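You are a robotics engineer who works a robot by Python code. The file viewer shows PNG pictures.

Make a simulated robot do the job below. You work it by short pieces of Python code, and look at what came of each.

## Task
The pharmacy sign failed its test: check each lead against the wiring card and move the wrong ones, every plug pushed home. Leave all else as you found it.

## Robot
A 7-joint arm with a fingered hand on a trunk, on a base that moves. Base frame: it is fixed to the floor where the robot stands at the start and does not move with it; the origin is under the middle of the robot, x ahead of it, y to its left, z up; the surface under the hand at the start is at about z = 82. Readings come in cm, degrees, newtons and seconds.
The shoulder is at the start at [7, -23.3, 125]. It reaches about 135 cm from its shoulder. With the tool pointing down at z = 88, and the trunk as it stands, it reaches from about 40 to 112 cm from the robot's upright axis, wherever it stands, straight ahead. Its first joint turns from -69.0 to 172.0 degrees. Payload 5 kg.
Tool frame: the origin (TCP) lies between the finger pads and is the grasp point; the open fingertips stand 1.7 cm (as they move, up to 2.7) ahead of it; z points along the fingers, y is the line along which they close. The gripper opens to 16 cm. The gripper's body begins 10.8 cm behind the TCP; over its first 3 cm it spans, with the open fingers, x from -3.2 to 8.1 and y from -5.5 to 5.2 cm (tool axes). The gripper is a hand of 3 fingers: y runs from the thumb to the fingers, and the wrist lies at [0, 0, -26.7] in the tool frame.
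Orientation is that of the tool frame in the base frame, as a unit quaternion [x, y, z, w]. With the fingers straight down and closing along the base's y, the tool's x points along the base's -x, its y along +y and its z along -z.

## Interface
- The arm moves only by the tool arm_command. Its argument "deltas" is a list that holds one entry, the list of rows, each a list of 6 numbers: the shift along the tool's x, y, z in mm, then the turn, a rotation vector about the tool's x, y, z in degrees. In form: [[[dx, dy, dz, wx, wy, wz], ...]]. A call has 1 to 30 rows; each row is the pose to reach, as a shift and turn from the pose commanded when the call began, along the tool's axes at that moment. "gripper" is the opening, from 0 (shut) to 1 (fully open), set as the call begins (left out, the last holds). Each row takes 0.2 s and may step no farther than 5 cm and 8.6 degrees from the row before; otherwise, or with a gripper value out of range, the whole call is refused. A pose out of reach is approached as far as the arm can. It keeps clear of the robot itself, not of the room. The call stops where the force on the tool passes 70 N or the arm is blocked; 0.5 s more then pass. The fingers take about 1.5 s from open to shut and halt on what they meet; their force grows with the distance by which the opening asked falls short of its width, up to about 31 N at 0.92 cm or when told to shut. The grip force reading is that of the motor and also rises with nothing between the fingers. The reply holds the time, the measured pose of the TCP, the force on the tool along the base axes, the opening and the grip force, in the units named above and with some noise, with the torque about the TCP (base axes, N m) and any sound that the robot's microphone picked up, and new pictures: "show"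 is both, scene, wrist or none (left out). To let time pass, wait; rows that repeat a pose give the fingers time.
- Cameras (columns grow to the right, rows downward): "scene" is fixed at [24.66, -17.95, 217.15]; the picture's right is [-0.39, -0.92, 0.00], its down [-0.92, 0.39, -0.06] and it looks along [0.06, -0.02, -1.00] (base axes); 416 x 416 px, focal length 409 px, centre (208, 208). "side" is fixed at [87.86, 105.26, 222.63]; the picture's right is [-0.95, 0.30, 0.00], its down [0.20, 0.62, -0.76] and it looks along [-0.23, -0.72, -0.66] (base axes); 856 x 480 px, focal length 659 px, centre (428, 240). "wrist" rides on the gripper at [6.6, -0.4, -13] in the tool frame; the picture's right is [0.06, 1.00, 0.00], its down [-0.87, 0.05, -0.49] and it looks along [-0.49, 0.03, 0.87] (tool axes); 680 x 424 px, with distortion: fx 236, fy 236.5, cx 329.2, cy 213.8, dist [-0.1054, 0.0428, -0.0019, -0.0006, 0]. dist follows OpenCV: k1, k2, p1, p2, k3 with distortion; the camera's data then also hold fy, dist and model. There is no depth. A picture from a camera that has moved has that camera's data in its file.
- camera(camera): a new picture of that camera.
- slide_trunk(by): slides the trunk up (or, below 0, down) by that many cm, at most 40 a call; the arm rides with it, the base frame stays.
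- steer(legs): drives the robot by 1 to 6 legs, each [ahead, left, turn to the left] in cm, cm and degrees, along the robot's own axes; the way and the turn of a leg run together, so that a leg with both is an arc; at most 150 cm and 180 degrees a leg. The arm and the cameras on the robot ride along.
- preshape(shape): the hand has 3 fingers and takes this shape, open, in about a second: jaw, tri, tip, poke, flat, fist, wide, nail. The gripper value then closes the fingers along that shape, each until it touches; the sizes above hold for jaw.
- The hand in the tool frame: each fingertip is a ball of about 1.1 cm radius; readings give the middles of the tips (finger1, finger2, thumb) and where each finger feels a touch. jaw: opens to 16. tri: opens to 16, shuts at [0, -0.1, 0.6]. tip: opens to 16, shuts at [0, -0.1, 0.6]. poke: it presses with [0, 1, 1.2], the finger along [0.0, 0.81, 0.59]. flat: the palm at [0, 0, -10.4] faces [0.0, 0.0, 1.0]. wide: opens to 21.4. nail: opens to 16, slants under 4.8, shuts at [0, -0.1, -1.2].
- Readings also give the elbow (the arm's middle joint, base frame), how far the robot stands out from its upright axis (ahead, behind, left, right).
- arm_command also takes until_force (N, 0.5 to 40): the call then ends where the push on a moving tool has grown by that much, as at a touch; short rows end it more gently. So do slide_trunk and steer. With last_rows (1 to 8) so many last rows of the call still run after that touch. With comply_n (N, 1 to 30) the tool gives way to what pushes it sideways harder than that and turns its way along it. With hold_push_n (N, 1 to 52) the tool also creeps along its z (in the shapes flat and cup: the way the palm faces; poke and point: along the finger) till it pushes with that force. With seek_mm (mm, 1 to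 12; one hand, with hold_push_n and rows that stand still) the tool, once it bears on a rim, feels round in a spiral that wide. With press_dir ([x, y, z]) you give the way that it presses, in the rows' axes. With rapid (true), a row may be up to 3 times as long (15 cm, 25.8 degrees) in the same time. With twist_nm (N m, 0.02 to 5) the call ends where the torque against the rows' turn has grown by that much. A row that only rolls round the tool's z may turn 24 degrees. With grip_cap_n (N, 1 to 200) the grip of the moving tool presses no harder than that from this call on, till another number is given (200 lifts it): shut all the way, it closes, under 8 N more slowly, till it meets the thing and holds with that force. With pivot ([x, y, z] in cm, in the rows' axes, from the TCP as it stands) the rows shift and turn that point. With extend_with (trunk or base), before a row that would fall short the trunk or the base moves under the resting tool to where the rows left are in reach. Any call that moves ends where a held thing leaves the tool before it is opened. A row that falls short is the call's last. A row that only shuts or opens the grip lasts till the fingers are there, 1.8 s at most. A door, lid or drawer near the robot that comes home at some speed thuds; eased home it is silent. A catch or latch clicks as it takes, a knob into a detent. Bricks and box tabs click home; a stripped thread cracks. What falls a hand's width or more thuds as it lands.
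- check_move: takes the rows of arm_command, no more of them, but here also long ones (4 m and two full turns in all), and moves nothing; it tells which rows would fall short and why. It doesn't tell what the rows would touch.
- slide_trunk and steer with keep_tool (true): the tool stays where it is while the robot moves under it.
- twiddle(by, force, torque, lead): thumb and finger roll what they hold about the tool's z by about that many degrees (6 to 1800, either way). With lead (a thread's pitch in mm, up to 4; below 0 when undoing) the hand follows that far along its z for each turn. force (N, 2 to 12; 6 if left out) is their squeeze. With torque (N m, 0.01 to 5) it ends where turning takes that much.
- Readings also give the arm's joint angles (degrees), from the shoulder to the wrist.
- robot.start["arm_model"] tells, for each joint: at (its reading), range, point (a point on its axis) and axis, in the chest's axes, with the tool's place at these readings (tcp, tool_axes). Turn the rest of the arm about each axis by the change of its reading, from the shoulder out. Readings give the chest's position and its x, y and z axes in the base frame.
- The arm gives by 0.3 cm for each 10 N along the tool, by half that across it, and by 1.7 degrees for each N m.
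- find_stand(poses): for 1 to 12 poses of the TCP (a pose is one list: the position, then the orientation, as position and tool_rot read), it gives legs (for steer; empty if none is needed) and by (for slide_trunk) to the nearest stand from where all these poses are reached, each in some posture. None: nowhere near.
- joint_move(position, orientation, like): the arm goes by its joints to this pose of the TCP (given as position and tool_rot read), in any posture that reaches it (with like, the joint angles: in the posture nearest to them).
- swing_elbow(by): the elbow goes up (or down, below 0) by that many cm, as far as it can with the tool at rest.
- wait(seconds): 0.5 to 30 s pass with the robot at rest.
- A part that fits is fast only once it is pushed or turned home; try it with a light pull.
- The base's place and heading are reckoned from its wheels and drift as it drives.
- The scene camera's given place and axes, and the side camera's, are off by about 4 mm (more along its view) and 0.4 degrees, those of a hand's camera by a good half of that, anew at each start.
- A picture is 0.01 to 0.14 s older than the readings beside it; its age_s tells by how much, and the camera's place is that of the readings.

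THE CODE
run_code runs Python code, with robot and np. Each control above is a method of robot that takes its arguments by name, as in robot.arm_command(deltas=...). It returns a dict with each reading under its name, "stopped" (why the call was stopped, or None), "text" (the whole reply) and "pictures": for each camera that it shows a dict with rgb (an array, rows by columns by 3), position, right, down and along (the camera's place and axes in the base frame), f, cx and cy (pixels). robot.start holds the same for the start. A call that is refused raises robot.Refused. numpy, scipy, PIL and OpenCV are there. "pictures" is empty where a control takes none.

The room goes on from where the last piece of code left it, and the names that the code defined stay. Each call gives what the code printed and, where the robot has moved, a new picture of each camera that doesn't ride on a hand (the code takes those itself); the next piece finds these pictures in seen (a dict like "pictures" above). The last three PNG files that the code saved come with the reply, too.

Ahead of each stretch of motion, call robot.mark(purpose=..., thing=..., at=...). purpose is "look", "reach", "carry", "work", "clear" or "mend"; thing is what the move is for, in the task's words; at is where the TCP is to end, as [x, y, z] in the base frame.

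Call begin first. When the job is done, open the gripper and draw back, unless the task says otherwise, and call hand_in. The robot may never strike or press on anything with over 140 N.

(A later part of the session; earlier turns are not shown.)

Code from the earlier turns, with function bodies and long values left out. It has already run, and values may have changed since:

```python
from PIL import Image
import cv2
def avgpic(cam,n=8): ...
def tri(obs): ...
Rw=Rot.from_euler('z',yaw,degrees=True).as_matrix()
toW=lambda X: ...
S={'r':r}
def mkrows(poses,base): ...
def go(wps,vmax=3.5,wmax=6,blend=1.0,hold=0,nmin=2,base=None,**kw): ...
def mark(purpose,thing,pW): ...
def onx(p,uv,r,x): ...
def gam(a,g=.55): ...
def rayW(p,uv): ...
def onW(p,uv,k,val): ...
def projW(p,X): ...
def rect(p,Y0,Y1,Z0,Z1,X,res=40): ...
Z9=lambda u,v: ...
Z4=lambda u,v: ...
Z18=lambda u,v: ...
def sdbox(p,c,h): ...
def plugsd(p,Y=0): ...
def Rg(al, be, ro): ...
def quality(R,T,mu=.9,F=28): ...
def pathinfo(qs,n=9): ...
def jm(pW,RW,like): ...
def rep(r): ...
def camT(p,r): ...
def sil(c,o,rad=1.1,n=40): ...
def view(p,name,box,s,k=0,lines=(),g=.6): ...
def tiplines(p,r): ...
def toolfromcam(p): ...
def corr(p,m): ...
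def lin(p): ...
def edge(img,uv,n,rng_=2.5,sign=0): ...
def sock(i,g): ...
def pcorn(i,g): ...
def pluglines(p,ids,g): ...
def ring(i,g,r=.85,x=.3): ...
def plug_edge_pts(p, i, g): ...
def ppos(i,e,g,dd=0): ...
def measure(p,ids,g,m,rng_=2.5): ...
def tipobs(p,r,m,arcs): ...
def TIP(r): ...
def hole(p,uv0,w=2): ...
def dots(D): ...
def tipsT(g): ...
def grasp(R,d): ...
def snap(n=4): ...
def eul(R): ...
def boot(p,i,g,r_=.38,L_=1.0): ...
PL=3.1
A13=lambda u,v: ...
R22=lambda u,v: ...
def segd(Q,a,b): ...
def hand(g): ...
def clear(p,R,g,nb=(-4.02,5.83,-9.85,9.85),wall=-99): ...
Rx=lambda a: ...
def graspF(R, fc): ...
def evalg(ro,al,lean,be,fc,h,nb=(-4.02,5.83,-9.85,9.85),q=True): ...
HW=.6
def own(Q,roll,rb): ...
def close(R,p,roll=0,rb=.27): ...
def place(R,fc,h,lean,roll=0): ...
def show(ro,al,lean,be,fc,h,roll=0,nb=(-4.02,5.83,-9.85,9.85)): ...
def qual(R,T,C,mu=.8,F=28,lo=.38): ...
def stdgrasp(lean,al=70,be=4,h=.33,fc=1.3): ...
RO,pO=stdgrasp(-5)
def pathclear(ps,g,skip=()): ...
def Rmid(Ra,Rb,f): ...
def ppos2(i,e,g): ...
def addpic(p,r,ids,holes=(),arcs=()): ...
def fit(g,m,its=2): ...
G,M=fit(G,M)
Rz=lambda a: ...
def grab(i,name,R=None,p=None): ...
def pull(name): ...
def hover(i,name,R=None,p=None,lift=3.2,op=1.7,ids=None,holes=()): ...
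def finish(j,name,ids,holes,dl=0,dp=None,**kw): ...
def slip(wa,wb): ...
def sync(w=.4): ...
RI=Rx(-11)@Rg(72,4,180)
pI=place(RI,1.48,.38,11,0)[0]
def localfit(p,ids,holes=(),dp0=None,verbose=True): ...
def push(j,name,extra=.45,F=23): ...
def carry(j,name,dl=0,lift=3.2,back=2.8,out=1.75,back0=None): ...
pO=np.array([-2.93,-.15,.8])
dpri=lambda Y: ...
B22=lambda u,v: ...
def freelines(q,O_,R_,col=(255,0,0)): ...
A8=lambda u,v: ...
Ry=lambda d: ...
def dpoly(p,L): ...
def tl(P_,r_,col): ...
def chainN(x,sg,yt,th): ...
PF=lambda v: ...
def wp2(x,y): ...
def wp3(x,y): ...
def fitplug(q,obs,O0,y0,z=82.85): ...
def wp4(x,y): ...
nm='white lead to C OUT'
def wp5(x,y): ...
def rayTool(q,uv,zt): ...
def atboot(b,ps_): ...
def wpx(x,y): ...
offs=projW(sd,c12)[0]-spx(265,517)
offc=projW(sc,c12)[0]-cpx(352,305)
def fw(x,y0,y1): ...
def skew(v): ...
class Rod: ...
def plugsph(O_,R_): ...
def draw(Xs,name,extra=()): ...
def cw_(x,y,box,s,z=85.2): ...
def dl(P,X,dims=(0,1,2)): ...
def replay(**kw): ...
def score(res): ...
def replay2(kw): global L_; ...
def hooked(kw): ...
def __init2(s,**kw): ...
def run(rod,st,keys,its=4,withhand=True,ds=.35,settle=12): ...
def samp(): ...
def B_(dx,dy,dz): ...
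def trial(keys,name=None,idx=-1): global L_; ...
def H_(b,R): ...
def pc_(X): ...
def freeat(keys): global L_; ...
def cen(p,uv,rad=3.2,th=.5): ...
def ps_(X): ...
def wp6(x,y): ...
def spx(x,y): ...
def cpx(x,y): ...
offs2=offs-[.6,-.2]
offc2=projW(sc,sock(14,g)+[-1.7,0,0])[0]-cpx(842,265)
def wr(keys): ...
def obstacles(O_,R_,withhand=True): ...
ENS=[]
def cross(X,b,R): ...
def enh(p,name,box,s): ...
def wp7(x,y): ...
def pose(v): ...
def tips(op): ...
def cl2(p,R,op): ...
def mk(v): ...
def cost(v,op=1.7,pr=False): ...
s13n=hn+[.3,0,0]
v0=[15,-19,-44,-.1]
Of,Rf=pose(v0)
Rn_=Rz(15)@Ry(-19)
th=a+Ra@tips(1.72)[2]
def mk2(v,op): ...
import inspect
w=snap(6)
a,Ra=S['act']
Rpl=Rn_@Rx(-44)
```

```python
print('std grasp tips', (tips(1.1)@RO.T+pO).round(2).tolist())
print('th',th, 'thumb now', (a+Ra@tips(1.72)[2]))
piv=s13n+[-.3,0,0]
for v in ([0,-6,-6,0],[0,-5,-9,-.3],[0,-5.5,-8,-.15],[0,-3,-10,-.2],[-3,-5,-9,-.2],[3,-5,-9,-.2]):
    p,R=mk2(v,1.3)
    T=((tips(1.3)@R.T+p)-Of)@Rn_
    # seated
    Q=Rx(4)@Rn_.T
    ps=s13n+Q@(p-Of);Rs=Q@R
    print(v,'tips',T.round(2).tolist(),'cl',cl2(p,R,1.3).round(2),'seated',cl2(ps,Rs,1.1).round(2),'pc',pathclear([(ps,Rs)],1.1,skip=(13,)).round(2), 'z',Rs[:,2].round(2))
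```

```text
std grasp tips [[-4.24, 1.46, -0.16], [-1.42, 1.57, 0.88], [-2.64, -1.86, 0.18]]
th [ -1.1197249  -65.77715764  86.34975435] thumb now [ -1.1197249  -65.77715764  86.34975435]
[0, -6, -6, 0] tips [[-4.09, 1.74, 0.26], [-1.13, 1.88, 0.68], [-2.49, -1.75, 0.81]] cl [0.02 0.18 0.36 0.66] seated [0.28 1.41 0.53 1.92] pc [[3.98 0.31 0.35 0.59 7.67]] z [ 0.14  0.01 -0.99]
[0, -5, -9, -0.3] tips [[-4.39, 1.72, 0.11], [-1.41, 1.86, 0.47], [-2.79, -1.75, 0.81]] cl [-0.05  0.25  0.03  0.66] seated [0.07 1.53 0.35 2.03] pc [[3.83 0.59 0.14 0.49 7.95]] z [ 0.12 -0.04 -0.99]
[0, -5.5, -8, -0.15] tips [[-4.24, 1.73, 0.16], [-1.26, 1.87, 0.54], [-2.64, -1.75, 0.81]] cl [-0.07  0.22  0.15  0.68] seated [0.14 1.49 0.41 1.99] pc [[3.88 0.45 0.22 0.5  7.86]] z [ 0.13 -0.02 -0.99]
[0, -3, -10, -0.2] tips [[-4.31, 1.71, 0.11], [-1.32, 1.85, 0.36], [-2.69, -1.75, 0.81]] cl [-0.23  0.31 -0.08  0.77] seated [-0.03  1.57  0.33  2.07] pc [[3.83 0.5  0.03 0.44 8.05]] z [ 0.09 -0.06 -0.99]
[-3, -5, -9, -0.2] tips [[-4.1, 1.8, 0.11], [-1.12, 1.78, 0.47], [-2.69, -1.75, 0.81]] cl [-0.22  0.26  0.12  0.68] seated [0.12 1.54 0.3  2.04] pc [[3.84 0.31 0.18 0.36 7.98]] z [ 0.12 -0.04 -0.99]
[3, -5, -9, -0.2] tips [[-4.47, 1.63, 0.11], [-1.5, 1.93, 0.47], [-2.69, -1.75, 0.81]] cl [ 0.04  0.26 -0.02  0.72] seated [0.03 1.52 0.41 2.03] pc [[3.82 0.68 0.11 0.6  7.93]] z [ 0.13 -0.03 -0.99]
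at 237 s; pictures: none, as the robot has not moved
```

```python
def cl3(p,R,op):
    Pn,rad=hand(op);Qw=Pn@R.T+p-s13n
    return np.array([(plugsd(Qw,y)-rad).min() for y in (4.02,-5.83)]+[(segd(Qw,np.array([-3,y,0]),np.array([-4.1,y,0]))-.35-rad).min() for y in (4.02,-5.83)])
import itertools
out=[]
for ya,pi_,ro,dx in itertools.product((0,3,6),(-6,-10,-14,-18,-22),(-3,-6,-9),(0,-.2,-.4)):
    v=[ya,pi_,ro,dx];p,R=mk2(v,1.25)
    T=((tips(1.25)@R.T+p)-Of)@Rn_
    c=cl3(p,R,1.25)
    Q=Rx(3)@Rn_.T
    ps=s13n+Q@(p-Of)+[.15,0,0];Rs=Q@R
    cs=cl3(ps,Rs,1.05);pc=pathclear([(ps,Rs)],1.05,skip=(13,))[0]
    if c.min()>-.05 and T[0,2]<0.05 and T[0,0]<-4.15 and T[0,1]>1.45:
        out.append((T[0,2],v,T.round(2).tolist(),c.round(2),cs.round(2),pc.round(2)))
for o in sorted(out,key=lambda o:o[0]): print(*o[1:])
print(PL,HW)
```

```text
[0, -22, -9, -0.4] [[-4.21, 1.67, -0.32], [-1.47, 1.81, 0.89], [-2.89, -1.75, 0.81]] [0.4  0.26 0.28 0.31] [ 0.33  1.54 -0.02  2.01] [3.37 0.53 0.42 0.09 8.06]
[3, -22, -9, -0.4] [[-4.39, 1.59, -0.32], [-1.66, 1.88, 0.89], [-2.89, -1.75, 0.81]] [0.56 0.21 0.34 0.31] [0.3  1.5  0.16 1.99] [3.36 0.71 0.39 0.27 7.95]
[3, -22, -9, -0.2] [[-4.19, 1.59, -0.32], [-1.46, 1.88, 0.89], [-2.69, -1.75, 0.81]] [0.42 0.16 0.29 0.38] [0.3  1.49 0.07 1.99] [3.36 0.51 0.39 0.17 7.95]
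[6, -22, -9, -0.4] [[-4.56, 1.51, -0.32], [-1.85, 1.94, 0.89], [-2.89, -1.75, 0.81]] [0.74 0.16 0.45 0.31] [0.28 1.47 0.36 1.96] [3.36 0.9  0.37 0.47 7.85]
[6, -22, -9, -0.2] [[-4.36, 1.51, -0.32], [-1.65, 1.94, 0.89], [-2.69, -1.75, 0.81]] [0.58 0.13 0.37 0.39] [0.28 1.47 0.26 1.96] [3.36 0.7  0.37 0.36 7.85]
[6, -22, -9, 0] [[-4.16, 1.51, -0.32], [-1.45, 1.94, 0.89], [-2.49, -1.75, 0.81]] [0.44 0.12 0.31 0.48] [0.28 1.47 0.17 1.96] [3.36 0.5  0.37 0.26 7.85]
[0, -18, -9, -0.4] [[-4.29, 1.67, -0.23], [-1.47, 1.81, 0.79], [-2.89, -1.75, 0.81]] [0.31 0.24 0.23 0.4 ] [0.26 1.55 0.07 2.04] [3.46 0.52 0.35 0.18 8.06]
[6, -18, -9, -0.4] [[-4.64, 1.5, -0.23], [-1.85, 1.94, 0.79], [-2.89, -1.75, 0.81]] [0.67 0.17 0.36 0.43] [0.21 1.5  0.43 2.  ] [3.45 0.89 0.3  0.55 7.89]
[6, -18, -9, -0.2] [[-4.44, 1.5, -0.23], [-1.65, 1.94, 0.79], [-2.69, -1.75, 0.81]] [0.51 0.15 0.29 0.51] [0.21 1.5  0.33 2.  ] [3.45 0.69 0.3  0.44 7.89]
[6, -18, -9, 0] [[-4.24, 1.5, -0.23], [-1.45, 1.94, 0.79], [-2.49, -1.75, 0.81]] [0.36 0.16 0.23 0.59] [0.21 1.5  0.25 2.01] [3.45 0.49 0.3  0.34 7.89]
[3, -18, -9, -0.4] [[-4.47, 1.59, -0.23], [-1.66, 1.88, 0.79], [-2.89, -1.75, 0.81]] [0.49 0.2  0.27 0.41] [0.23 1.53 0.24 2.02] [3.46 0.7  0.32 0.35 7.97]
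[3, -18, -9, -0.2] [[-4.27, 1.59, -0.23], [-1.46, 1.88, 0.79], [-2.69, -1.75, 0.81]] [0.34 0.17 0.22 0.49] [0.23 1.52 0.16 2.02] [3.46 0.5  0.32 0.26 7.97]
[6, -22, -6, -0.4] [[-4.63, 1.53, -0.15], [-1.92, 1.95, 1.06], [-2.89, -1.75, 0.81]] [0.89 0.05 0.71 0.2 ] [0.47 1.36 0.57 1.85] [3.52 0.97 0.54 0.66 7.57]
[6, -22, -6, -0.2] [[-4.43, 1.53, -0.15], [-1.72, 1.95, 1.06], [-2.69, -1.75, 0.81]] [0.76 0.01 0.65 0.28] [0.47 1.36 0.47 1.85] [3.52 0.77 0.54 0.55 7.57]
[6, -22, -6, 0] [[-4.23, 1.53, -0.15], [-1.52, 1.95, 1.06], [-2.49, -1.75, 0.81]] [0.62 0.01 0.6  0.37] [0.47 1.36 0.39 1.85] [3.52 0.57 0.54 0.46 7.57]
[3, -22, -6, -0.4] [[-4.46, 1.62, -0.15], [-1.73, 1.89, 1.06], [-2.89, -1.75, 0.81]] [0.74 0.09 0.64 0.19] [0.49 1.39 0.38 1.88] [3.53 0.78 0.56 0.46 7.67]
[3, -22, -6, -0.2] [[-4.26, 1.62, -0.15], [-1.53, 1.89, 1.06], [-2.69, -1.75, 0.81]] [0.6  0.05 0.58 0.27] [0.49 1.38 0.29 1.88] [3.53 0.58 0.56 0.37 7.67]
[0, -22, -6, -0.4] [[-4.28, 1.69, -0.15], [-1.54, 1.83, 1.06], [-2.89, -1.75, 0.81]] [0.6  0.14 0.57 0.18] [0.52 1.42 0.21 1.9 ] [3.53 0.6  0.59 0.29 7.77]
[0, -14, -9, -0.4] [[-4.36, 1.67, -0.13], [-1.47, 1.81, 0.69], [-2.89, -1.75, 0.81]] [0.23 0.23 0.17 0.49] [0.2  1.57 0.17 2.06] [3.56 0.52 0.28 0.27 8.05]
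[0, -14, -9, -0.2] [[-4.16, 1.67, -0.13], [-1.27, 1.81, 0.69], [-2.69, -1.75, 0.81]] [0.1  0.21 0.17 0.57] [0.2  1.57 0.12 2.06] [3.56 0.32 0.28 0.2  8.05]
[6, -14, -9, -0.4] [[-4.71, 1.5, -0.13], [-1.85, 1.94, 0.69], [-2.89, -1.75, 0.81]] [0.6  0.18 0.27 0.51] [0.14 1.53 0.51 2.03] [3.55 0.89 0.23 0.62 7.92]
[6, -14, -9, -0.2] [[-4.51, 1.5, -0.13], [-1.65, 1.94, 0.69], [-2.69, -1.75, 0.81]] [0.44 0.18 0.21 0.59] [0.14 1.53 0.41 2.03] [3.55 0.69 0.23 0.52 7.92]
[6, -14, -9, 0] [[-4.31, 1.5, -0.13], [-1.45, 1.94, 0.69], [-2.49, -1.75, 0.81]] [0.29 0.21 0.16 0.67] [0.14 1.53 0.33 2.05] [3.55 0.49 0.23 0.43 7.92]
[3, -14, -9, -0.4] [[-4.53, 1.59, -0.13], [-1.66, 1.88, 0.69], [-2.89, -1.75, 0.81]] [0.41 0.2  0.19 0.5 ] [0.17 1.55 0.32 2.05] [3.56 0.7  0.25 0.43 7.98]
[3, -14, -9, -0.2] [[-4.33, 1.59, -0.13], [-1.46, 1.88, 0.69], [-2.69, -1.75, 0.81]] [0.25 0.19 0.16 0.58] [0.17 1.55 0.25 2.05] [3.56 0.5  0.25 0.34 7.98]
[6, -18, -6, -0.4] [[-4.7, 1.52, -0.05], [-1.91, 1.95, 0.97], [-2.89, -1.75, 0.81]] [0.82 0.05 0.64 0.31] [0.41 1.39 0.64 1.89] [3.62 0.95 0.47 0.73 7.6 ]
[6, -18, -6, -0.2] [[-4.5, 1.52, -0.05], [-1.71, 1.95, 0.97], [-2.69, -1.75, 0.81]] [0.68 0.04 0.58 0.4 ] [0.41 1.39 0.55 1.89] [3.62 0.75 0.47 0.63 7.6 ]
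[6, -18, -6, 0] [[-4.3, 1.52, -0.05], [-1.51, 1.95, 0.97], [-2.49, -1.75, 0.81]] [0.54 0.05 0.53 0.48] [0.41 1.39 0.47 1.9 ] [3.62 0.55 0.47 0.54 7.6 ]
[0, -18, -6, -0.4] [[-4.34, 1.69, -0.05], [-1.53, 1.83, 0.97], [-2.89, -1.75, 0.81]] [0.52 0.13 0.51 0.28] [0.46 1.44 0.3  1.93] [3.63 0.58 0.53 0.38 7.77]
[3, -18, -6, -0.4] [[-4.52, 1.61, -0.05], [-1.72, 1.9, 0.97], [-2.89, -1.75, 0.81]] [0.65 0.09 0.56 0.29] [0.43 1.41 0.46 1.91] [3.63 0.76 0.5  0.54 7.68]
[3, -18, -6, -0.2] [[-4.32, 1.61, -0.05], [-1.52, 1.9, 0.97], [-2.69, -1.75, 0.81]] [0.52 0.06 0.51 0.37] [0.43 1.41 0.38 1.91] [3.63 0.56 0.5  0.46 7.68]
[0, -10, -9, -0.4] [[-4.42, 1.67, -0.02], [-1.49, 1.81, 0.59], [-2.89, -1.75, 0.81]] [0.15 0.23 0.12 0.55] [0.14 1.58 0.26 2.08] [3.67 0.52 0.21 0.35 8.04]
[0, -10, -9, -0.2] [[-4.22, 1.67, -0.02], [-1.29, 1.81, 0.59], [-2.69, -1.75, 0.81]] [0.02 0.23 0.13 0.63] [0.14 1.58 0.22 2.08] [3.67 0.32 0.21 0.29 8.04]
[6, -10, -9, -0.4] [[-4.77, 1.49, -0.02], [-1.87, 1.94, 0.59], [-2.89, -1.75, 0.81]] [0.53 0.2  0.18 0.58] [0.07 1.56 0.58 2.06] [3.66 0.9  0.16 0.69 7.96]
[6, -10, -9, -0.2] [[-4.57, 1.49, -0.02], [-1.67, 1.94, 0.59], [-2.69, -1.75, 0.81]] [0.36 0.22 0.12 0.66] [0.07 1.56 0.49 2.07] [3.66 0.7  0.16 0.59 7.96]
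[6, -10, -9, 0] [[-4.37, 1.49, -0.02], [-1.47, 1.94, 0.59], [-2.49, -1.75, 0.81]] [0.2  0.26 0.09 0.74] [0.07 1.56 0.42 2.09] [3.66 0.5  0.16 0.51 7.96]
[3, -10, -9, -0.4] [[-4.6, 1.58, -0.02], [-1.67, 1.88, 0.59], [-2.89, -1.75, 0.81]] [0.32 0.21 0.12 0.57] [0.1  1.57 0.41 2.07] [3.66 0.71 0.18 0.51 8.  ]
[3, -10, -9, -0.2] [[-4.4, 1.58, -0.02], [-1.47, 1.88, 0.59], [-2.69, -1.75, 0.81]] [0.17 0.22 0.09 0.64] [0.1  1.57 0.34 2.07] [3.66 0.51 0.18 0.43 8.  ]
[3, -10, -9, 0] [[-4.2, 1.58, -0.02], [-1.27, 1.88, 0.59], [-2.49, -1.75, 0.81]] [0.03 0.25 0.1  0.72] [0.1  1.57 0.29 2.09] [3.66 0.31 0.18 0.36 8.  ]
[0, -22, -3, -0.4] [[-4.35, 1.71, 0.01], [-1.61, 1.84, 1.24], [-2.89, -1.75, 0.81]] [0.8  0.03 0.86 0.06] [0.69 1.31 0.42 1.79] [3.69 0.66 0.76 0.5  7.49]
[3, -22, -3, -0.4] [[-4.53, 1.63, 0.01], [-1.8, 1.9, 1.24], [-2.89, -1.75, 0.81]] [ 0.91 -0.03  0.88  0.07] [0.66 1.28 0.58 1.76] [3.69 0.85 0.73 0.66 7.39]
[6, -14, -6, -0.4] [[-4.75, 1.52, 0.05], [-1.9, 1.95, 0.87], [-2.89, -1.75, 0.81]] [0.74 0.07 0.56 0.42] [0.34 1.42 0.71 1.92] [3.73 0.94 0.4  0.8  7.64]
[6, -14, -6, -0.2] [[-4.55, 1.52, 0.05], [-1.7, 1.95, 0.87], [-2.69, -1.75, 0.81]] [0.59 0.07 0.5  0.49] [0.34 1.42 0.63 1.92] [3.73 0.74 0.4  0.7  7.64]
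[6, -14, -6, 0] [[-4.35, 1.52, 0.05], [-1.5, 1.95, 0.87], [-2.49, -1.75, 0.81]] [0.45 0.1  0.45 0.57] [0.34 1.42 0.56 1.94] [3.73 0.54 0.4  0.62 7.64]
[3, -14, -6, -0.4] [[-4.58, 1.61, 0.05], [-1.71, 1.9, 0.87], [-2.89, -1.75, 0.81]] [0.57 0.09 0.48 0.39] [0.36 1.44 0.54 1.93] [3.73 0.75 0.43 0.62 7.69]
[3, -14, -6, -0.2] [[-4.38, 1.61, 0.05], [-1.51, 1.9, 0.87], [-2.69, -1.75, 0.81]] [0.44 0.08 0.45 0.47] [0.36 1.44 0.47 1.93] [3.73 0.55 0.43 0.54 7.69]
[3, -14, -6, 0] [[-4.18, 1.61, 0.05], [-1.31, 1.9, 0.87], [-2.49, -1.75, 0.81]] [0.32 0.1  0.43 0.56] [0.36 1.44 0.42 1.95] [3.73 0.35 0.43 0.47 7.69]
[0, -14, -6, -0.4] [[-4.4, 1.69, 0.05], [-1.52, 1.83, 0.87], [-2.89, -1.75, 0.81]] [0.43 0.12 0.45 0.37] [0.39 1.45 0.39 1.95] [3.73 0.56 0.47 0.47 7.76]
[0, -14, -6, -0.2] [[-4.2, 1.69, 0.05], [-1.32, 1.83, 0.87], [-2.69, -1.75, 0.81]] [0.31 0.1  0.45 0.45] [0.39 1.45 0.35 1.95] [3.73 0.36 0.47 0.4  7.76]
3.1 0.6
at 237 s; pictures: none, as the robot has not moved
```

```python
v=np.array([3,-16,-10.5,-.1]);op=1.3
c,Rc=S['cmd'];a,Ra=S['act']
def tocmd(p,R): return p+(c-a),R@Ra.T@Rc
ps=[];
for t in (0,.12,.3,.55,.8,.95,1):
    vv=v*np.array([min(1,t*1.0),min(1,t*1.15),t**1.3,t])
    p,R=mk2(vv,op);ps.append(tocmd(p,R));print(vv.round(1),cl3(p,R,op).round(2),(((tips(op)@R.T+p)-Of)@Rn_).round(2).tolist())
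print(robot.check_move(deltas=[np.round(mkrows(ps,S['cmd']),3).tolist()])['text'])
mark('reach',nm,ps[-1][0])
r=rep(robot.arm_command(deltas=[np.round(mkrows(ps,S['cmd']),3).tolist()],gripper=op/16,until_force=5))
S['cmd']=None if r['stopped'] else ps[-1]
w=snap(6);print('act-plan',(S['act'][0]-p).round(2))
view(w,'a.png',(230,100,430,290),5,2,freelines(w,Of,Rpl),g=.6)
view(w,'b.png',(230,100,430,290),5,2,[],g=.6)
```

```text
[ 0. -0. -0. -0.] [0.35 0.04 0.81 0.52] [[-4.14, 1.76, 0.8], [-1.15, 1.89, 0.92], [-2.49, -1.75, 0.81]]
[ 0.4 -2.2 -0.7 -0. ] [0.35 0.03 0.78 0.52] [[-4.17, 1.75, 0.7], [-1.19, 1.9, 0.93], [-2.5, -1.75, 0.81]]
[ 0.9 -5.5 -2.2 -0. ] [0.32 0.05 0.69 0.53] [[-4.21, 1.73, 0.51], [-1.24, 1.91, 0.91], [-2.52, -1.75, 0.81]]
[  1.6 -10.1  -4.8  -0.1] [0.27 0.09 0.48 0.55] [[-4.22, 1.7, 0.22], [-1.29, 1.92, 0.85], [-2.55, -1.75, 0.81]]
[  2.4 -14.7  -7.9  -0.1] [0.21 0.16 0.24 0.57] [[-4.19, 1.66, -0.08], [-1.33, 1.92, 0.77], [-2.57, -1.75, 0.81]]
[  2.8 -16.   -9.8  -0.1] [0.13 0.22 0.07 0.61] [[-4.18, 1.63, -0.23], [-1.33, 1.92, 0.69], [-2.59, -1.75, 0.81]]
[  3.  -16.  -10.5  -0.1] [0.1  0.24 0.01 0.63] [[-4.18, 1.62, -0.27], [-1.34, 1.92, 0.65], [-2.59, -1.75, 0.81]]
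every row is in reach
fingertips at the last pose, as now bent (base frame): [[5.1, -57.9, 84.7], [7.2, -59.1, 86.5], [3.8, -61.6, 86.3]]
t 238.5 stop None p [ -1.81 -64.04  86.26] al/be/ro [ 51.9   4.3 166.1] F [-0.1 -0.9 -1. ] M [-0.01 -0.01 -0.06] open 1.36 grip 0.0 elb [-62. -61. 135.] q [65, 50, -94, 75, -26, -1, -28] tips [[1.42, 1.66, 0.57], [-1.56, 1.74, 0.64], [-0.06, -1.84, 0.54]]
act-plan [0.05 0.05 0.  ]
at 238 s; pictures: scene, side, a.png, b.png
```

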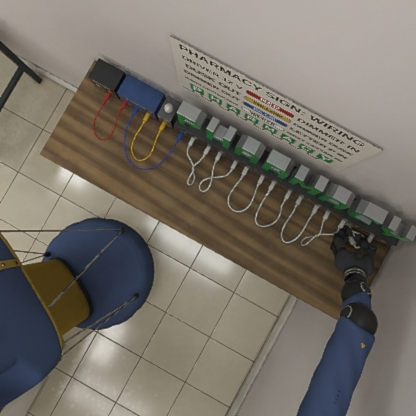

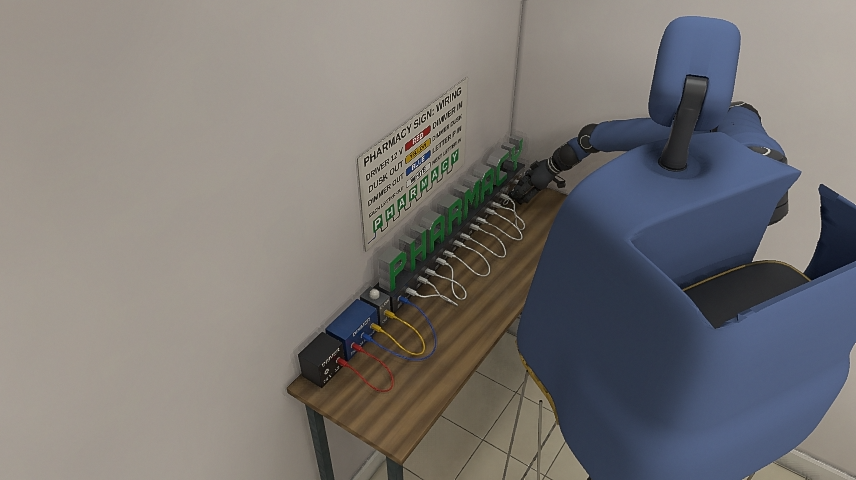

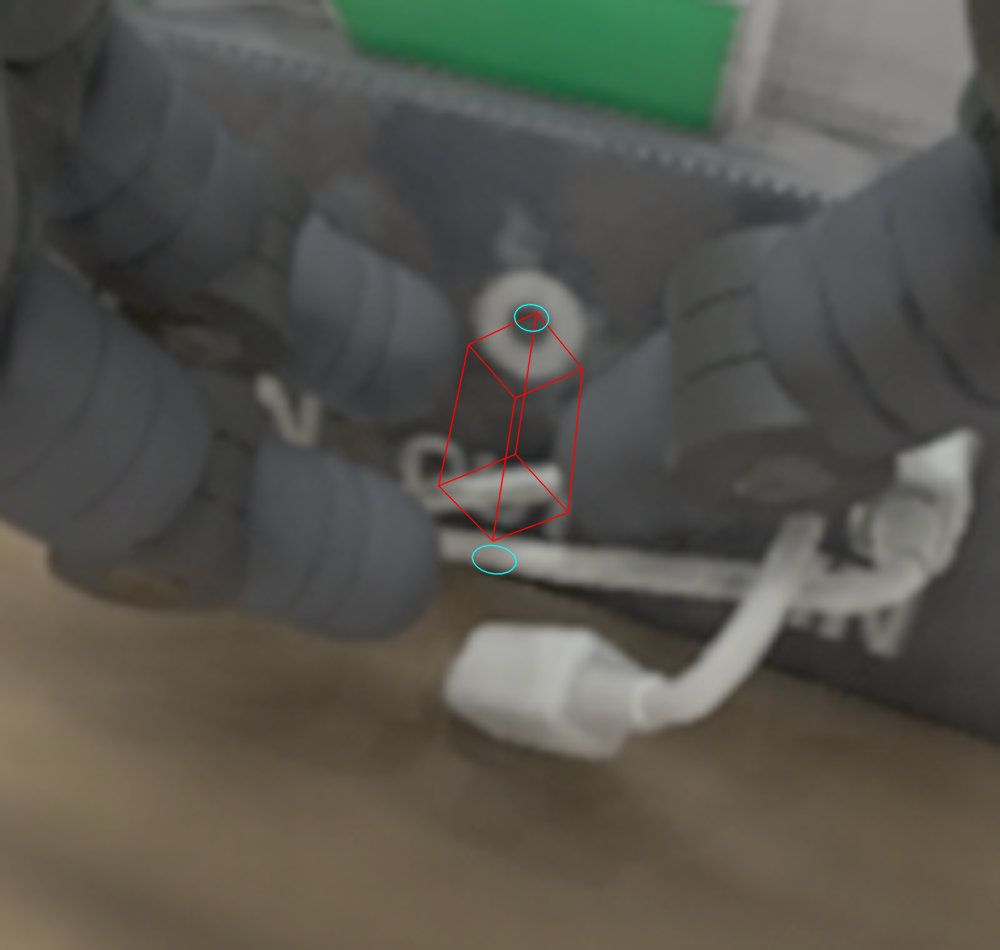

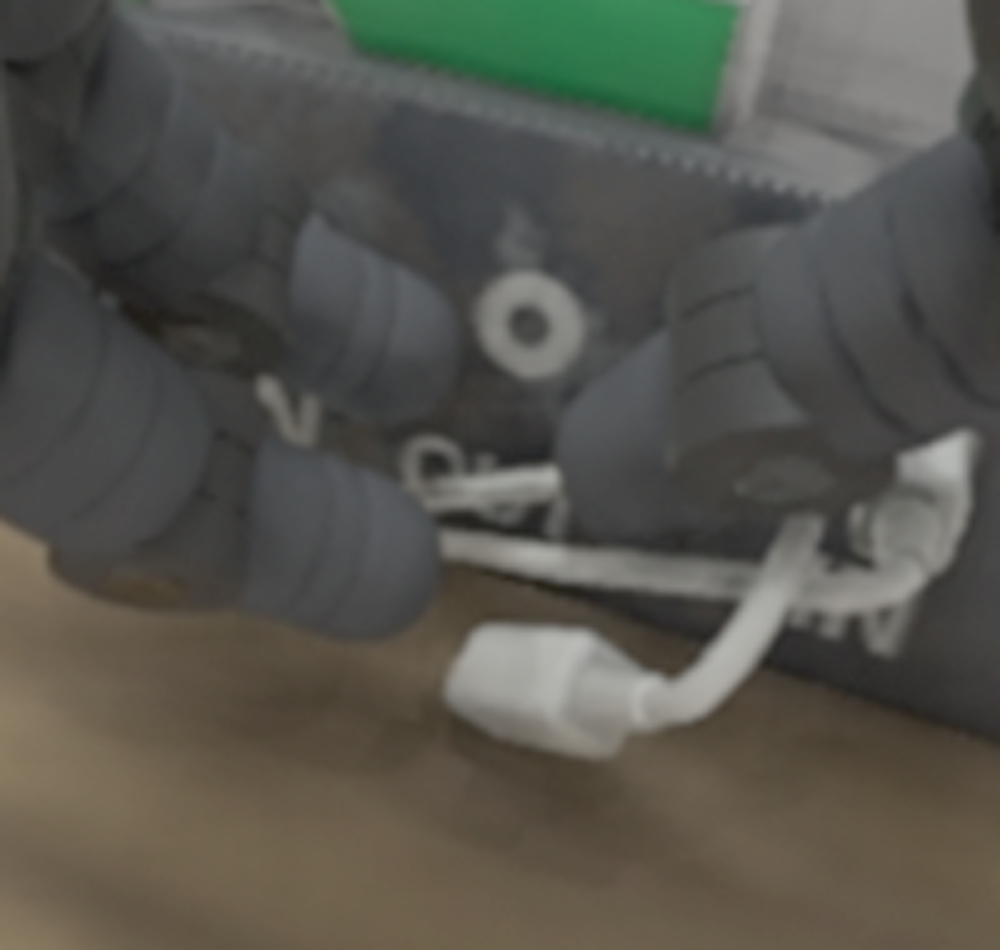

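```python
w=snap(8);S['wpop']=w
view(w,'a.png',(180,40,560,330),3,2,[],g=.6)
Image.fromarray(np.rot90(gam(w['rgb'],.6),2)).save('c.png')
sd=avgpic('side',8);sc=avgpic('scene',8)
A=cv2.resize(gam(sd['rgb'][150:260,450:580],.7),None,fx=6,fy=6,interpolation=cv2.INTER_CUBIC)
B=cv2.resize(gam(sc['rgb'][185:295,275:405],.7),None,fx=6,fy=6,interpolation=cv2.INTER_CUBIC)
Image.fromarray(np.hstack([A,B])).save('b.png')
print(S['r']['text'])
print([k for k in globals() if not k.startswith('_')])
```

```text
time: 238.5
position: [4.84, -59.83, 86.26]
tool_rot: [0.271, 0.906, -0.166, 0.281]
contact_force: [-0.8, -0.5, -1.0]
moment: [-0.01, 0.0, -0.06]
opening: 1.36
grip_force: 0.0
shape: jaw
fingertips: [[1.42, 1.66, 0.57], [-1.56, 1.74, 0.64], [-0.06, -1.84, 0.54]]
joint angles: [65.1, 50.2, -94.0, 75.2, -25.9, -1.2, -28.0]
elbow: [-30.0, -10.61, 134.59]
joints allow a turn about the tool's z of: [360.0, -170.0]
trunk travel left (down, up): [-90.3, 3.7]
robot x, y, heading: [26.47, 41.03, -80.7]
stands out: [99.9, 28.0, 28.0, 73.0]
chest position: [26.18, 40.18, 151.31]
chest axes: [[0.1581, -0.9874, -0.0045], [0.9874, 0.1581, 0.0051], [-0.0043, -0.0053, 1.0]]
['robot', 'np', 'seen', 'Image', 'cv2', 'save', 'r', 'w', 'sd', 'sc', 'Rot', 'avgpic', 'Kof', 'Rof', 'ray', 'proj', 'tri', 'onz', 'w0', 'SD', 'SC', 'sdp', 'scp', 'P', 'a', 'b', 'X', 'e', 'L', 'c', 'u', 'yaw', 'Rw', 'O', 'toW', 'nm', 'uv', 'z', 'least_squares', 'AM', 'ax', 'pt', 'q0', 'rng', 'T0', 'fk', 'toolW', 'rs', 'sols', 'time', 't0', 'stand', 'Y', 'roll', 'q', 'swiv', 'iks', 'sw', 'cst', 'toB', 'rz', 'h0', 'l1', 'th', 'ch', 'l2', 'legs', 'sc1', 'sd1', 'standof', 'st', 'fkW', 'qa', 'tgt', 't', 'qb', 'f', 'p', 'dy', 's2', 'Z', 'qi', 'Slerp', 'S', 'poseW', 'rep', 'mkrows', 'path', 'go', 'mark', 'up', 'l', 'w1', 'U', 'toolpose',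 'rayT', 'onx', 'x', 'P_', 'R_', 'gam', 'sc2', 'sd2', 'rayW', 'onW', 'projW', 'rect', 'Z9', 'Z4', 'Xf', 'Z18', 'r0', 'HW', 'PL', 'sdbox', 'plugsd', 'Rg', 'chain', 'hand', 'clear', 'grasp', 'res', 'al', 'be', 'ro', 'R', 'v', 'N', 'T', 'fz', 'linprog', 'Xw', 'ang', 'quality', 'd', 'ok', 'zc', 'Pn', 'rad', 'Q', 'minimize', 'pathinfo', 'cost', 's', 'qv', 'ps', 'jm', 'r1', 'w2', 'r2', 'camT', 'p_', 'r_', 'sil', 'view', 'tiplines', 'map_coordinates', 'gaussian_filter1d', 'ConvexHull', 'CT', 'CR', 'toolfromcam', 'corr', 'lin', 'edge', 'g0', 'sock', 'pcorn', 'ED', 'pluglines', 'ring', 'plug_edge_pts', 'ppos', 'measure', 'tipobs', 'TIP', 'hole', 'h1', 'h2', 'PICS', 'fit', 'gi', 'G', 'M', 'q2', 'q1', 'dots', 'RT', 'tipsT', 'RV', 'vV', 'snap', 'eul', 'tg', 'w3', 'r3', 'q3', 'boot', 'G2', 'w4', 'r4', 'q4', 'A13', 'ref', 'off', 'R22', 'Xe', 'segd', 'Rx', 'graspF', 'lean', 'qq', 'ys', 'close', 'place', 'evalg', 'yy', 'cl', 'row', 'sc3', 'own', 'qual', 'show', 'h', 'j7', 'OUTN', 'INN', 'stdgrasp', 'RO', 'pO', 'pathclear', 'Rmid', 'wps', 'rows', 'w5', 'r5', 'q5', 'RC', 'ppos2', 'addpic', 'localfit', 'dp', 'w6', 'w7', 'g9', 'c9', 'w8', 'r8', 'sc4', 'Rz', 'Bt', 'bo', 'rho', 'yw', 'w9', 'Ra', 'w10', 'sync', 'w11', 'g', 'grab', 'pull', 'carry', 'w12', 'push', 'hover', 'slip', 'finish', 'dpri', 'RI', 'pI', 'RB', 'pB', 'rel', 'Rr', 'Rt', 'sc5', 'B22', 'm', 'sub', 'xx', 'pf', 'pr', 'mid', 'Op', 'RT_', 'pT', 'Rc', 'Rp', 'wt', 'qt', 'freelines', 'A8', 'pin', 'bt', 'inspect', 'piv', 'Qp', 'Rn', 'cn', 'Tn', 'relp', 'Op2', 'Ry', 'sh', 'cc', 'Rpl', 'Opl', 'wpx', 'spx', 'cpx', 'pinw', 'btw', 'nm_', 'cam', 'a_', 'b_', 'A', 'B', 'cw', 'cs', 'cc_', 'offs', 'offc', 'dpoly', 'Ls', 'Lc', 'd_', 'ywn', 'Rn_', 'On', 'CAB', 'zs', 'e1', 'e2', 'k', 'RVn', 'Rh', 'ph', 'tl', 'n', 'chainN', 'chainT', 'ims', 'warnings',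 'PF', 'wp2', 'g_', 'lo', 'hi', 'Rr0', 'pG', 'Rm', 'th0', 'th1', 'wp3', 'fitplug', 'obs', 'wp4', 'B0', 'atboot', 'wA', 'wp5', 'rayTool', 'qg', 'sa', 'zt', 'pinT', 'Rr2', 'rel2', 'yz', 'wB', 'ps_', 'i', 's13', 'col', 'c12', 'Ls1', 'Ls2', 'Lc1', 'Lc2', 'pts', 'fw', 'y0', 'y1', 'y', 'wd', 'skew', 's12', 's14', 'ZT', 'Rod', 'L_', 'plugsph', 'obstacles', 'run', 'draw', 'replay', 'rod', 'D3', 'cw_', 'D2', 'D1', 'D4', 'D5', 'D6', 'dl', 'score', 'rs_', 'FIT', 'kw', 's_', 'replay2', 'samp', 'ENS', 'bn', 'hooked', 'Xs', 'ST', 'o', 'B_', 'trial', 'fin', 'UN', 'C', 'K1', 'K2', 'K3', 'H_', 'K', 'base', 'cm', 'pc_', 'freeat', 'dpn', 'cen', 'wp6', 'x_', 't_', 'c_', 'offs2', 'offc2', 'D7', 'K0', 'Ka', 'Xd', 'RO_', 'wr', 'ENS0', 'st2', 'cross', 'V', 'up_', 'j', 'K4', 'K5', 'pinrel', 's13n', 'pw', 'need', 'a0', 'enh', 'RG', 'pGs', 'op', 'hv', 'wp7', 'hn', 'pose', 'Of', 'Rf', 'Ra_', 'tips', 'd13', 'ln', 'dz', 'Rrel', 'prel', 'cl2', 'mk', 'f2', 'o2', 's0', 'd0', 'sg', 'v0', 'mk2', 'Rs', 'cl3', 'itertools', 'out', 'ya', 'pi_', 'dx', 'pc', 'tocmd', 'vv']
at 238 s; pictures: a.png, c.png, b.png
```

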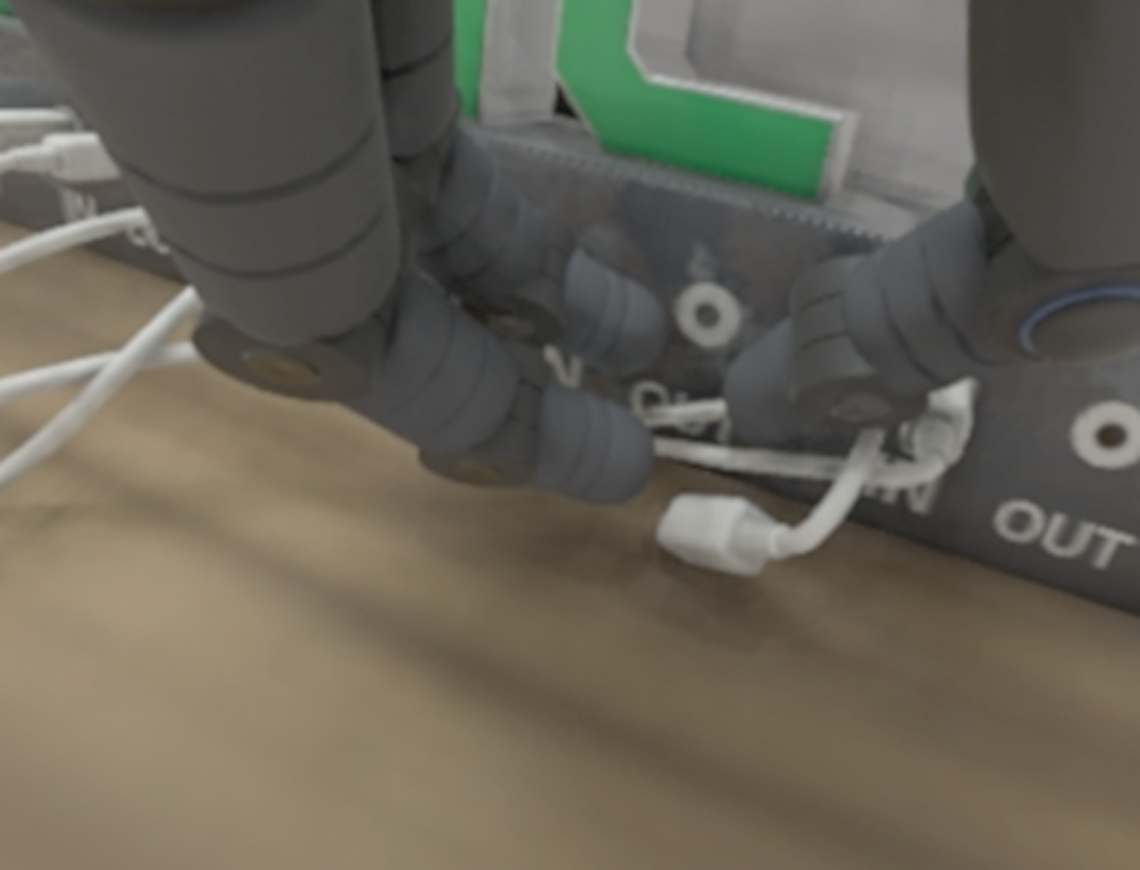

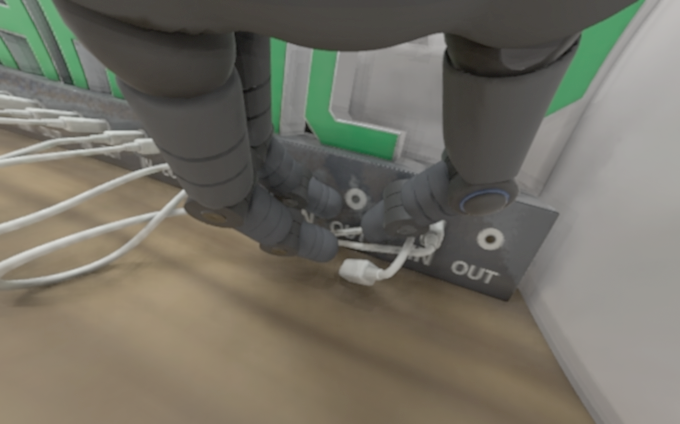

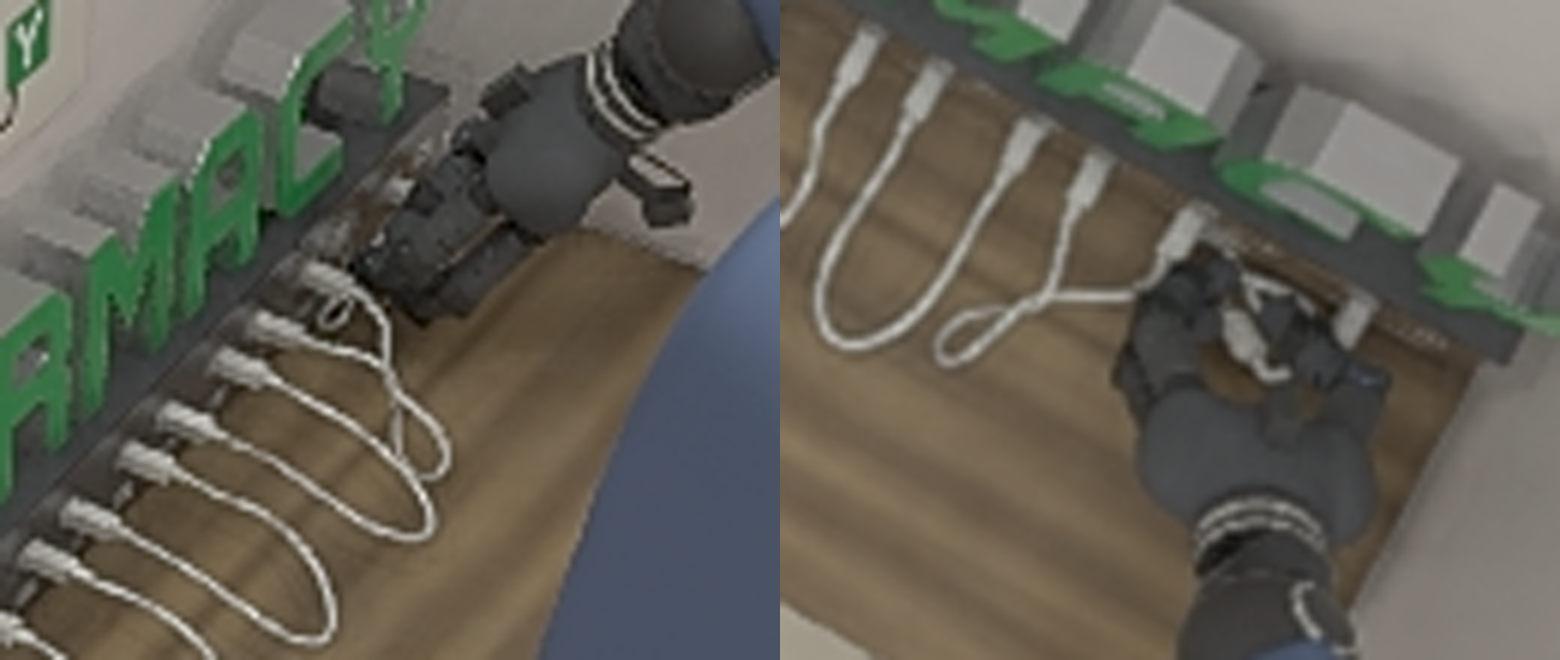

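```python
for k_,v_ in list(globals().items()):
    if isinstance(v_,dict) and 'rgb' in v_ and np.shape(v_['rgb'])[0]==424:
        P_,R_=toolfromcam(v_);print(k_,toW(P_).round(1),(Rw.T@R_)[:,2].round(2))
print([ (k) for k in ENS[0][0].items()], len(ENS))
```

```text
w [ -2.  -64.   86.4] [ 0.61  0.05 -0.79]
w0 [  1.  -13.3 144. ] [-0.  0. -1.]
q [ -1.8 -63.8  86.8] [ 0.34  0.14 -0.93]
w1 [-17.  -41.8 100.2] [ 0.5  -0.   -0.87]
w2 [-12.1 -57.   93.9] [ 0.87 -0.   -0.5 ]
p_ [-12.1 -57.   93.9] [ 0.87 -0.   -0.5 ]
q2 [-12.  -57.2  93.8] [ 0.87 -0.   -0.5 ]
q1 [-16.9 -41.8 100.2] [ 0.5  -0.   -0.87]
w3 [ -2.6 -59.3  87.4] [ 0.86 -0.   -0.51]
q3 [ -2.5 -59.5  87.4] [ 0.86 -0.   -0.51]
w4 [ -2.6 -59.3  86.7] [ 0.86 -0.   -0.52]
q4 [ -2.5 -59.5  86.7] [ 0.86 -0.   -0.52]
w5 [ -0.9 -43.7  89.4] [ 0.35  0.11 -0.93]
q5 [ -0.8 -43.6  89.3] [ 0.35  0.11 -0.93]
w6 [ -1.  -43.8  87.3] [ 0.34  0.11 -0.93]
w7 [ -1.  -43.8  87.3] [ 0.34  0.11 -0.93]
w8 [ -3.  -43.8  87.2] [ 0.33  0.11 -0.94]
w9 [-21.3 -56.4  84.5] [ 0.17  0.29 -0.94]
w10 [-21.3 -56.5  84.5] [ 0.17  0.29 -0.94]
w11 [ -1.2 -24.4  89.5] [ 0.35  0.11 -0.93]
w12 [ -2.6 -44.1  87.6] [ 0.35  0.1  -0.93]
wt [-22.4 -55.6  86.2] [ 0.02  0.07 -1.  ]
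qt [-22.5 -55.5  86.1] [ 0.02  0.07 -1.  ]
wA [-11.3 -50.5  91. ] [ 0.   -0.01 -1.  ]
qg [-13.  -67.6  83.8] [ 0.    0.01 -1.  ]
wB [ -1.2 -63.3  88. ] [ 0.02  0.05 -1.  ]
[('N', 20), ('L', 24.407582949697733), ('Lg', np.float64(24.650611838623867)), ('kt', np.float64(1.2941632099220826)), ('ty', np.float64(0.37901747159453625)), ('hard', np.float64(0.4)), ('kink', (85.43344512545053, 5.129747969728822))] 6
at 238 s; pictures: none, as the robot has not moved
```

```python
ims=[cv2.resize(np.rot90(gam(globals()[k]['rgb'][60:330,150:520],.6),2),None,fx=1.7,fy=1.7,interpolation=cv2.INTER_CUBIC) for k in ('w9','wt','wA','qg','wB','w4')]
Image.fromarray(np.vstack([np.hstack(ims[:2]),np.hstack(ims[2:4]),np.hstack(ims[4:])])).save('a.png')
for k in ('PF','A8','Rr0','Rr2','rel2','relp','TIP','RT','tipsT'):
    print(k,str(globals().get(k))[:300])
print(robot.start['text'][:1500])
print(robot.start.keys())
```

```text
PF <function <lambda> at 0x7f77be3bf7e0>
A8 <function <lambda> at 0x7f77be3bf740>
Rr0 [[-0.99601112 -0.08750657  0.01744858]
 [-0.08713663  0.99597622  0.02094242]
 [-0.01921097  0.01933847 -0.99962841]]
Rr2 [[-0.99210763 -0.12508443 -0.00873753]
 [-0.12504607  0.99213928 -0.00480919]
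 [ 0.0092704  -0.00367864 -0.99995026]]
rel2 [-2.92832894 -0.02932685  1.58877717]
relp [-2.52944352 -0.05669904  1.09901636]
TIP <function TIP at 0x7f77be5bea20>
RT [1.05 1.05 1.2 ]
tipsT <function tipsT at 0x7f77be79b060>
time: 0.0
position: [46.53, -30.62, 144.03]
tool_rot: [0.0, 1.0, 0.002, 0.0]
contact_force: [0.1, -0.5, 0.7]
moment: [0.0, 0.0, 0.02]
opening: 15.99
grip_force: 0.1
shape: jaw
fingertips: [[1.52, 8.99, 0.66], [-1.5, 9.07, 0.7], [0.03, -9.18, 0.52]]
joint angles: [3.1, 146.9, 35.6, 116.2, -83.6, 65.4, 48.7]
elbow: [7.52, -51.97, 173.51]
trunk travel left (down, up): [-64.0, 30.0]
robot x, y, heading: [0.3, -0.04, 0.1]
stands out: [52.7, 28.0, 28.0, 62.5]
chest position: [0.18, -0.51, 124.91]
chest axes: [[1.0, 0.0, -0.0018], [0.0, 1.0, 0.004], [0.0018, -0.004, 1.0]]
dict_keys(['stopped', 'text', 'time', 'position', 'tool_rot', 'contact_force', 'moment', 'opening', 'grip_force', 'shape', 'fingertips', 'joint angles', 'elbow', 'trunk travel left (down, up)', 'robot x, y, heading', 'stands out', 'chest position', 'chest axes', 'pictures', 'arm_model'])
at 238 s; pictures: a.png
```

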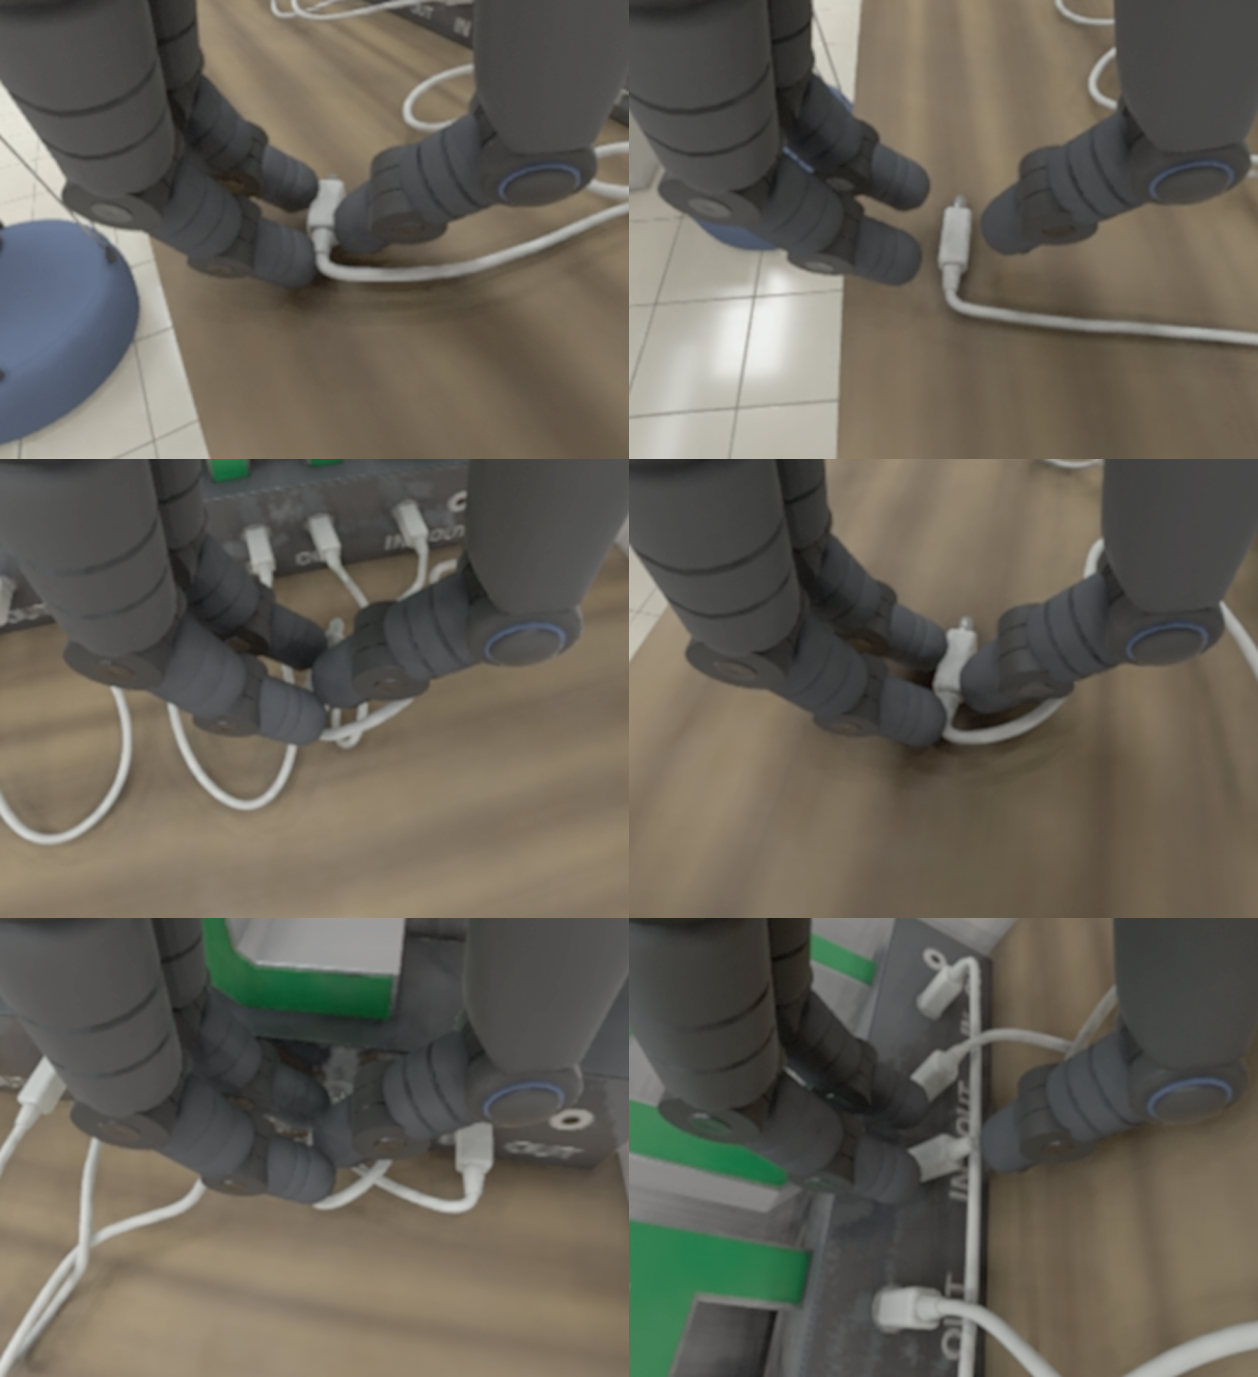

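```python
w=S['wpop'];q=corr(w,M)
wb=lambda x,y:np.array([430-(x+.5)/5-.5,290-(y+.5)/5-.5])
wa=lambda x,y:np.array([560-(x+.5)/3-.5,330-(y+.5)/3-.5])
wc=lambda x,y:np.array([679-x,423-y],float)
scx=lambda x,y:np.array([275+(x-780+.5)/6-.5,185+(y+.5)/6-.5])
sdx=lambda x,y:np.array([450+(x+.5)/6-.5,150+(y+.5)/6-.5])
print('s13 by ring',onW(q,wb(530,325),0,s13n[0]-.3).round(2),'s13n',s13n.round(2),'s15',onW(q,wa(1109,434),0,s13n[0]-.3).round(2))
print('table right edge',[onW(q,wc(*u),2,82.05).round(1).tolist() for u in ((520,288),(550,345),(595,423))])
print('strip',[onW(q,wc(*u),2,82.05).round(1).tolist() for u in ((545,310),(620,423))])
print('box corners',onW(q,wc(507,300),2,82.05).round(1),onW(q,wc(558,211),0,s13n[0]).round(1))
print('offs',offs,offc,offs2,offc2)
for n_,a_,b_ in (('rear',wb(600,690),scx(1250,352)),('front',wb(475,680),scx(1232,315)),('bootend',wb(650,700),scx(1262,372))):
    X,e=tri([(q,a_),(sc,b_)]);print(n_,toW(X).round(2),e)
print('s14 plug px',projW(sc,s13n+[-1.5,-5.83,0]),scx(1353,320),'s12',projW(sc,s13n+[-1.5,4.02,0]),scx(1180,235))
print('hairpin',onW(sd,sdx(325,322),2,82.3).round(1),onW(sd,sdx(325,322),2,83.3).round(1))
for n_,R_,p_ in (('RO',RO,pO),('RI',RI,pI)):
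    print(n_,R_[:,2].round(2),R_[:,1].round(2),p_,(tips(1.1)@R_.T+p_).round(2).tolist())
view(w,'a.png',(20,100,260,424),3,2,[],g=.8)
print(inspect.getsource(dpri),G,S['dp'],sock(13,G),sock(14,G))
```

```text
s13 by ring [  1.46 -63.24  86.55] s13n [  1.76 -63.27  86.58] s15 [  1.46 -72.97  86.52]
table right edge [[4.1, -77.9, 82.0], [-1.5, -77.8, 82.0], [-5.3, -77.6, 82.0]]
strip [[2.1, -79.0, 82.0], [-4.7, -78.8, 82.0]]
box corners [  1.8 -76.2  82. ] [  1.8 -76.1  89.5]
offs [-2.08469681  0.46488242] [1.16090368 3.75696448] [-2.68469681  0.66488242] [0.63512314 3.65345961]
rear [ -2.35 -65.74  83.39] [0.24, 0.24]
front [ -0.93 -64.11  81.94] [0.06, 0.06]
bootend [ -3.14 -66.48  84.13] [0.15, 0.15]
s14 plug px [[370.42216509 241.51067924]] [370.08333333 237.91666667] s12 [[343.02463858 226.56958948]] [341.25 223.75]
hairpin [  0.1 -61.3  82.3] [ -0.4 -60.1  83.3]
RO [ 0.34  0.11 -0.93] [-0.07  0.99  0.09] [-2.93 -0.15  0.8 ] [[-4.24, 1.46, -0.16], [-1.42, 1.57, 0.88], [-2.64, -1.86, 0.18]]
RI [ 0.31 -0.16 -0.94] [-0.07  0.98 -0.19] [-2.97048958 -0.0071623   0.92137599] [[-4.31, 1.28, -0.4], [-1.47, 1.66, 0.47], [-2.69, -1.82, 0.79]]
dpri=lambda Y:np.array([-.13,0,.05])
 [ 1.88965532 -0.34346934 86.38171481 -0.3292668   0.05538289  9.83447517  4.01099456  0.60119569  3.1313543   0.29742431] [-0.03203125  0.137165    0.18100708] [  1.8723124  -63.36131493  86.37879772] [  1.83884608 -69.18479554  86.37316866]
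at 238 s; pictures: a.png
```

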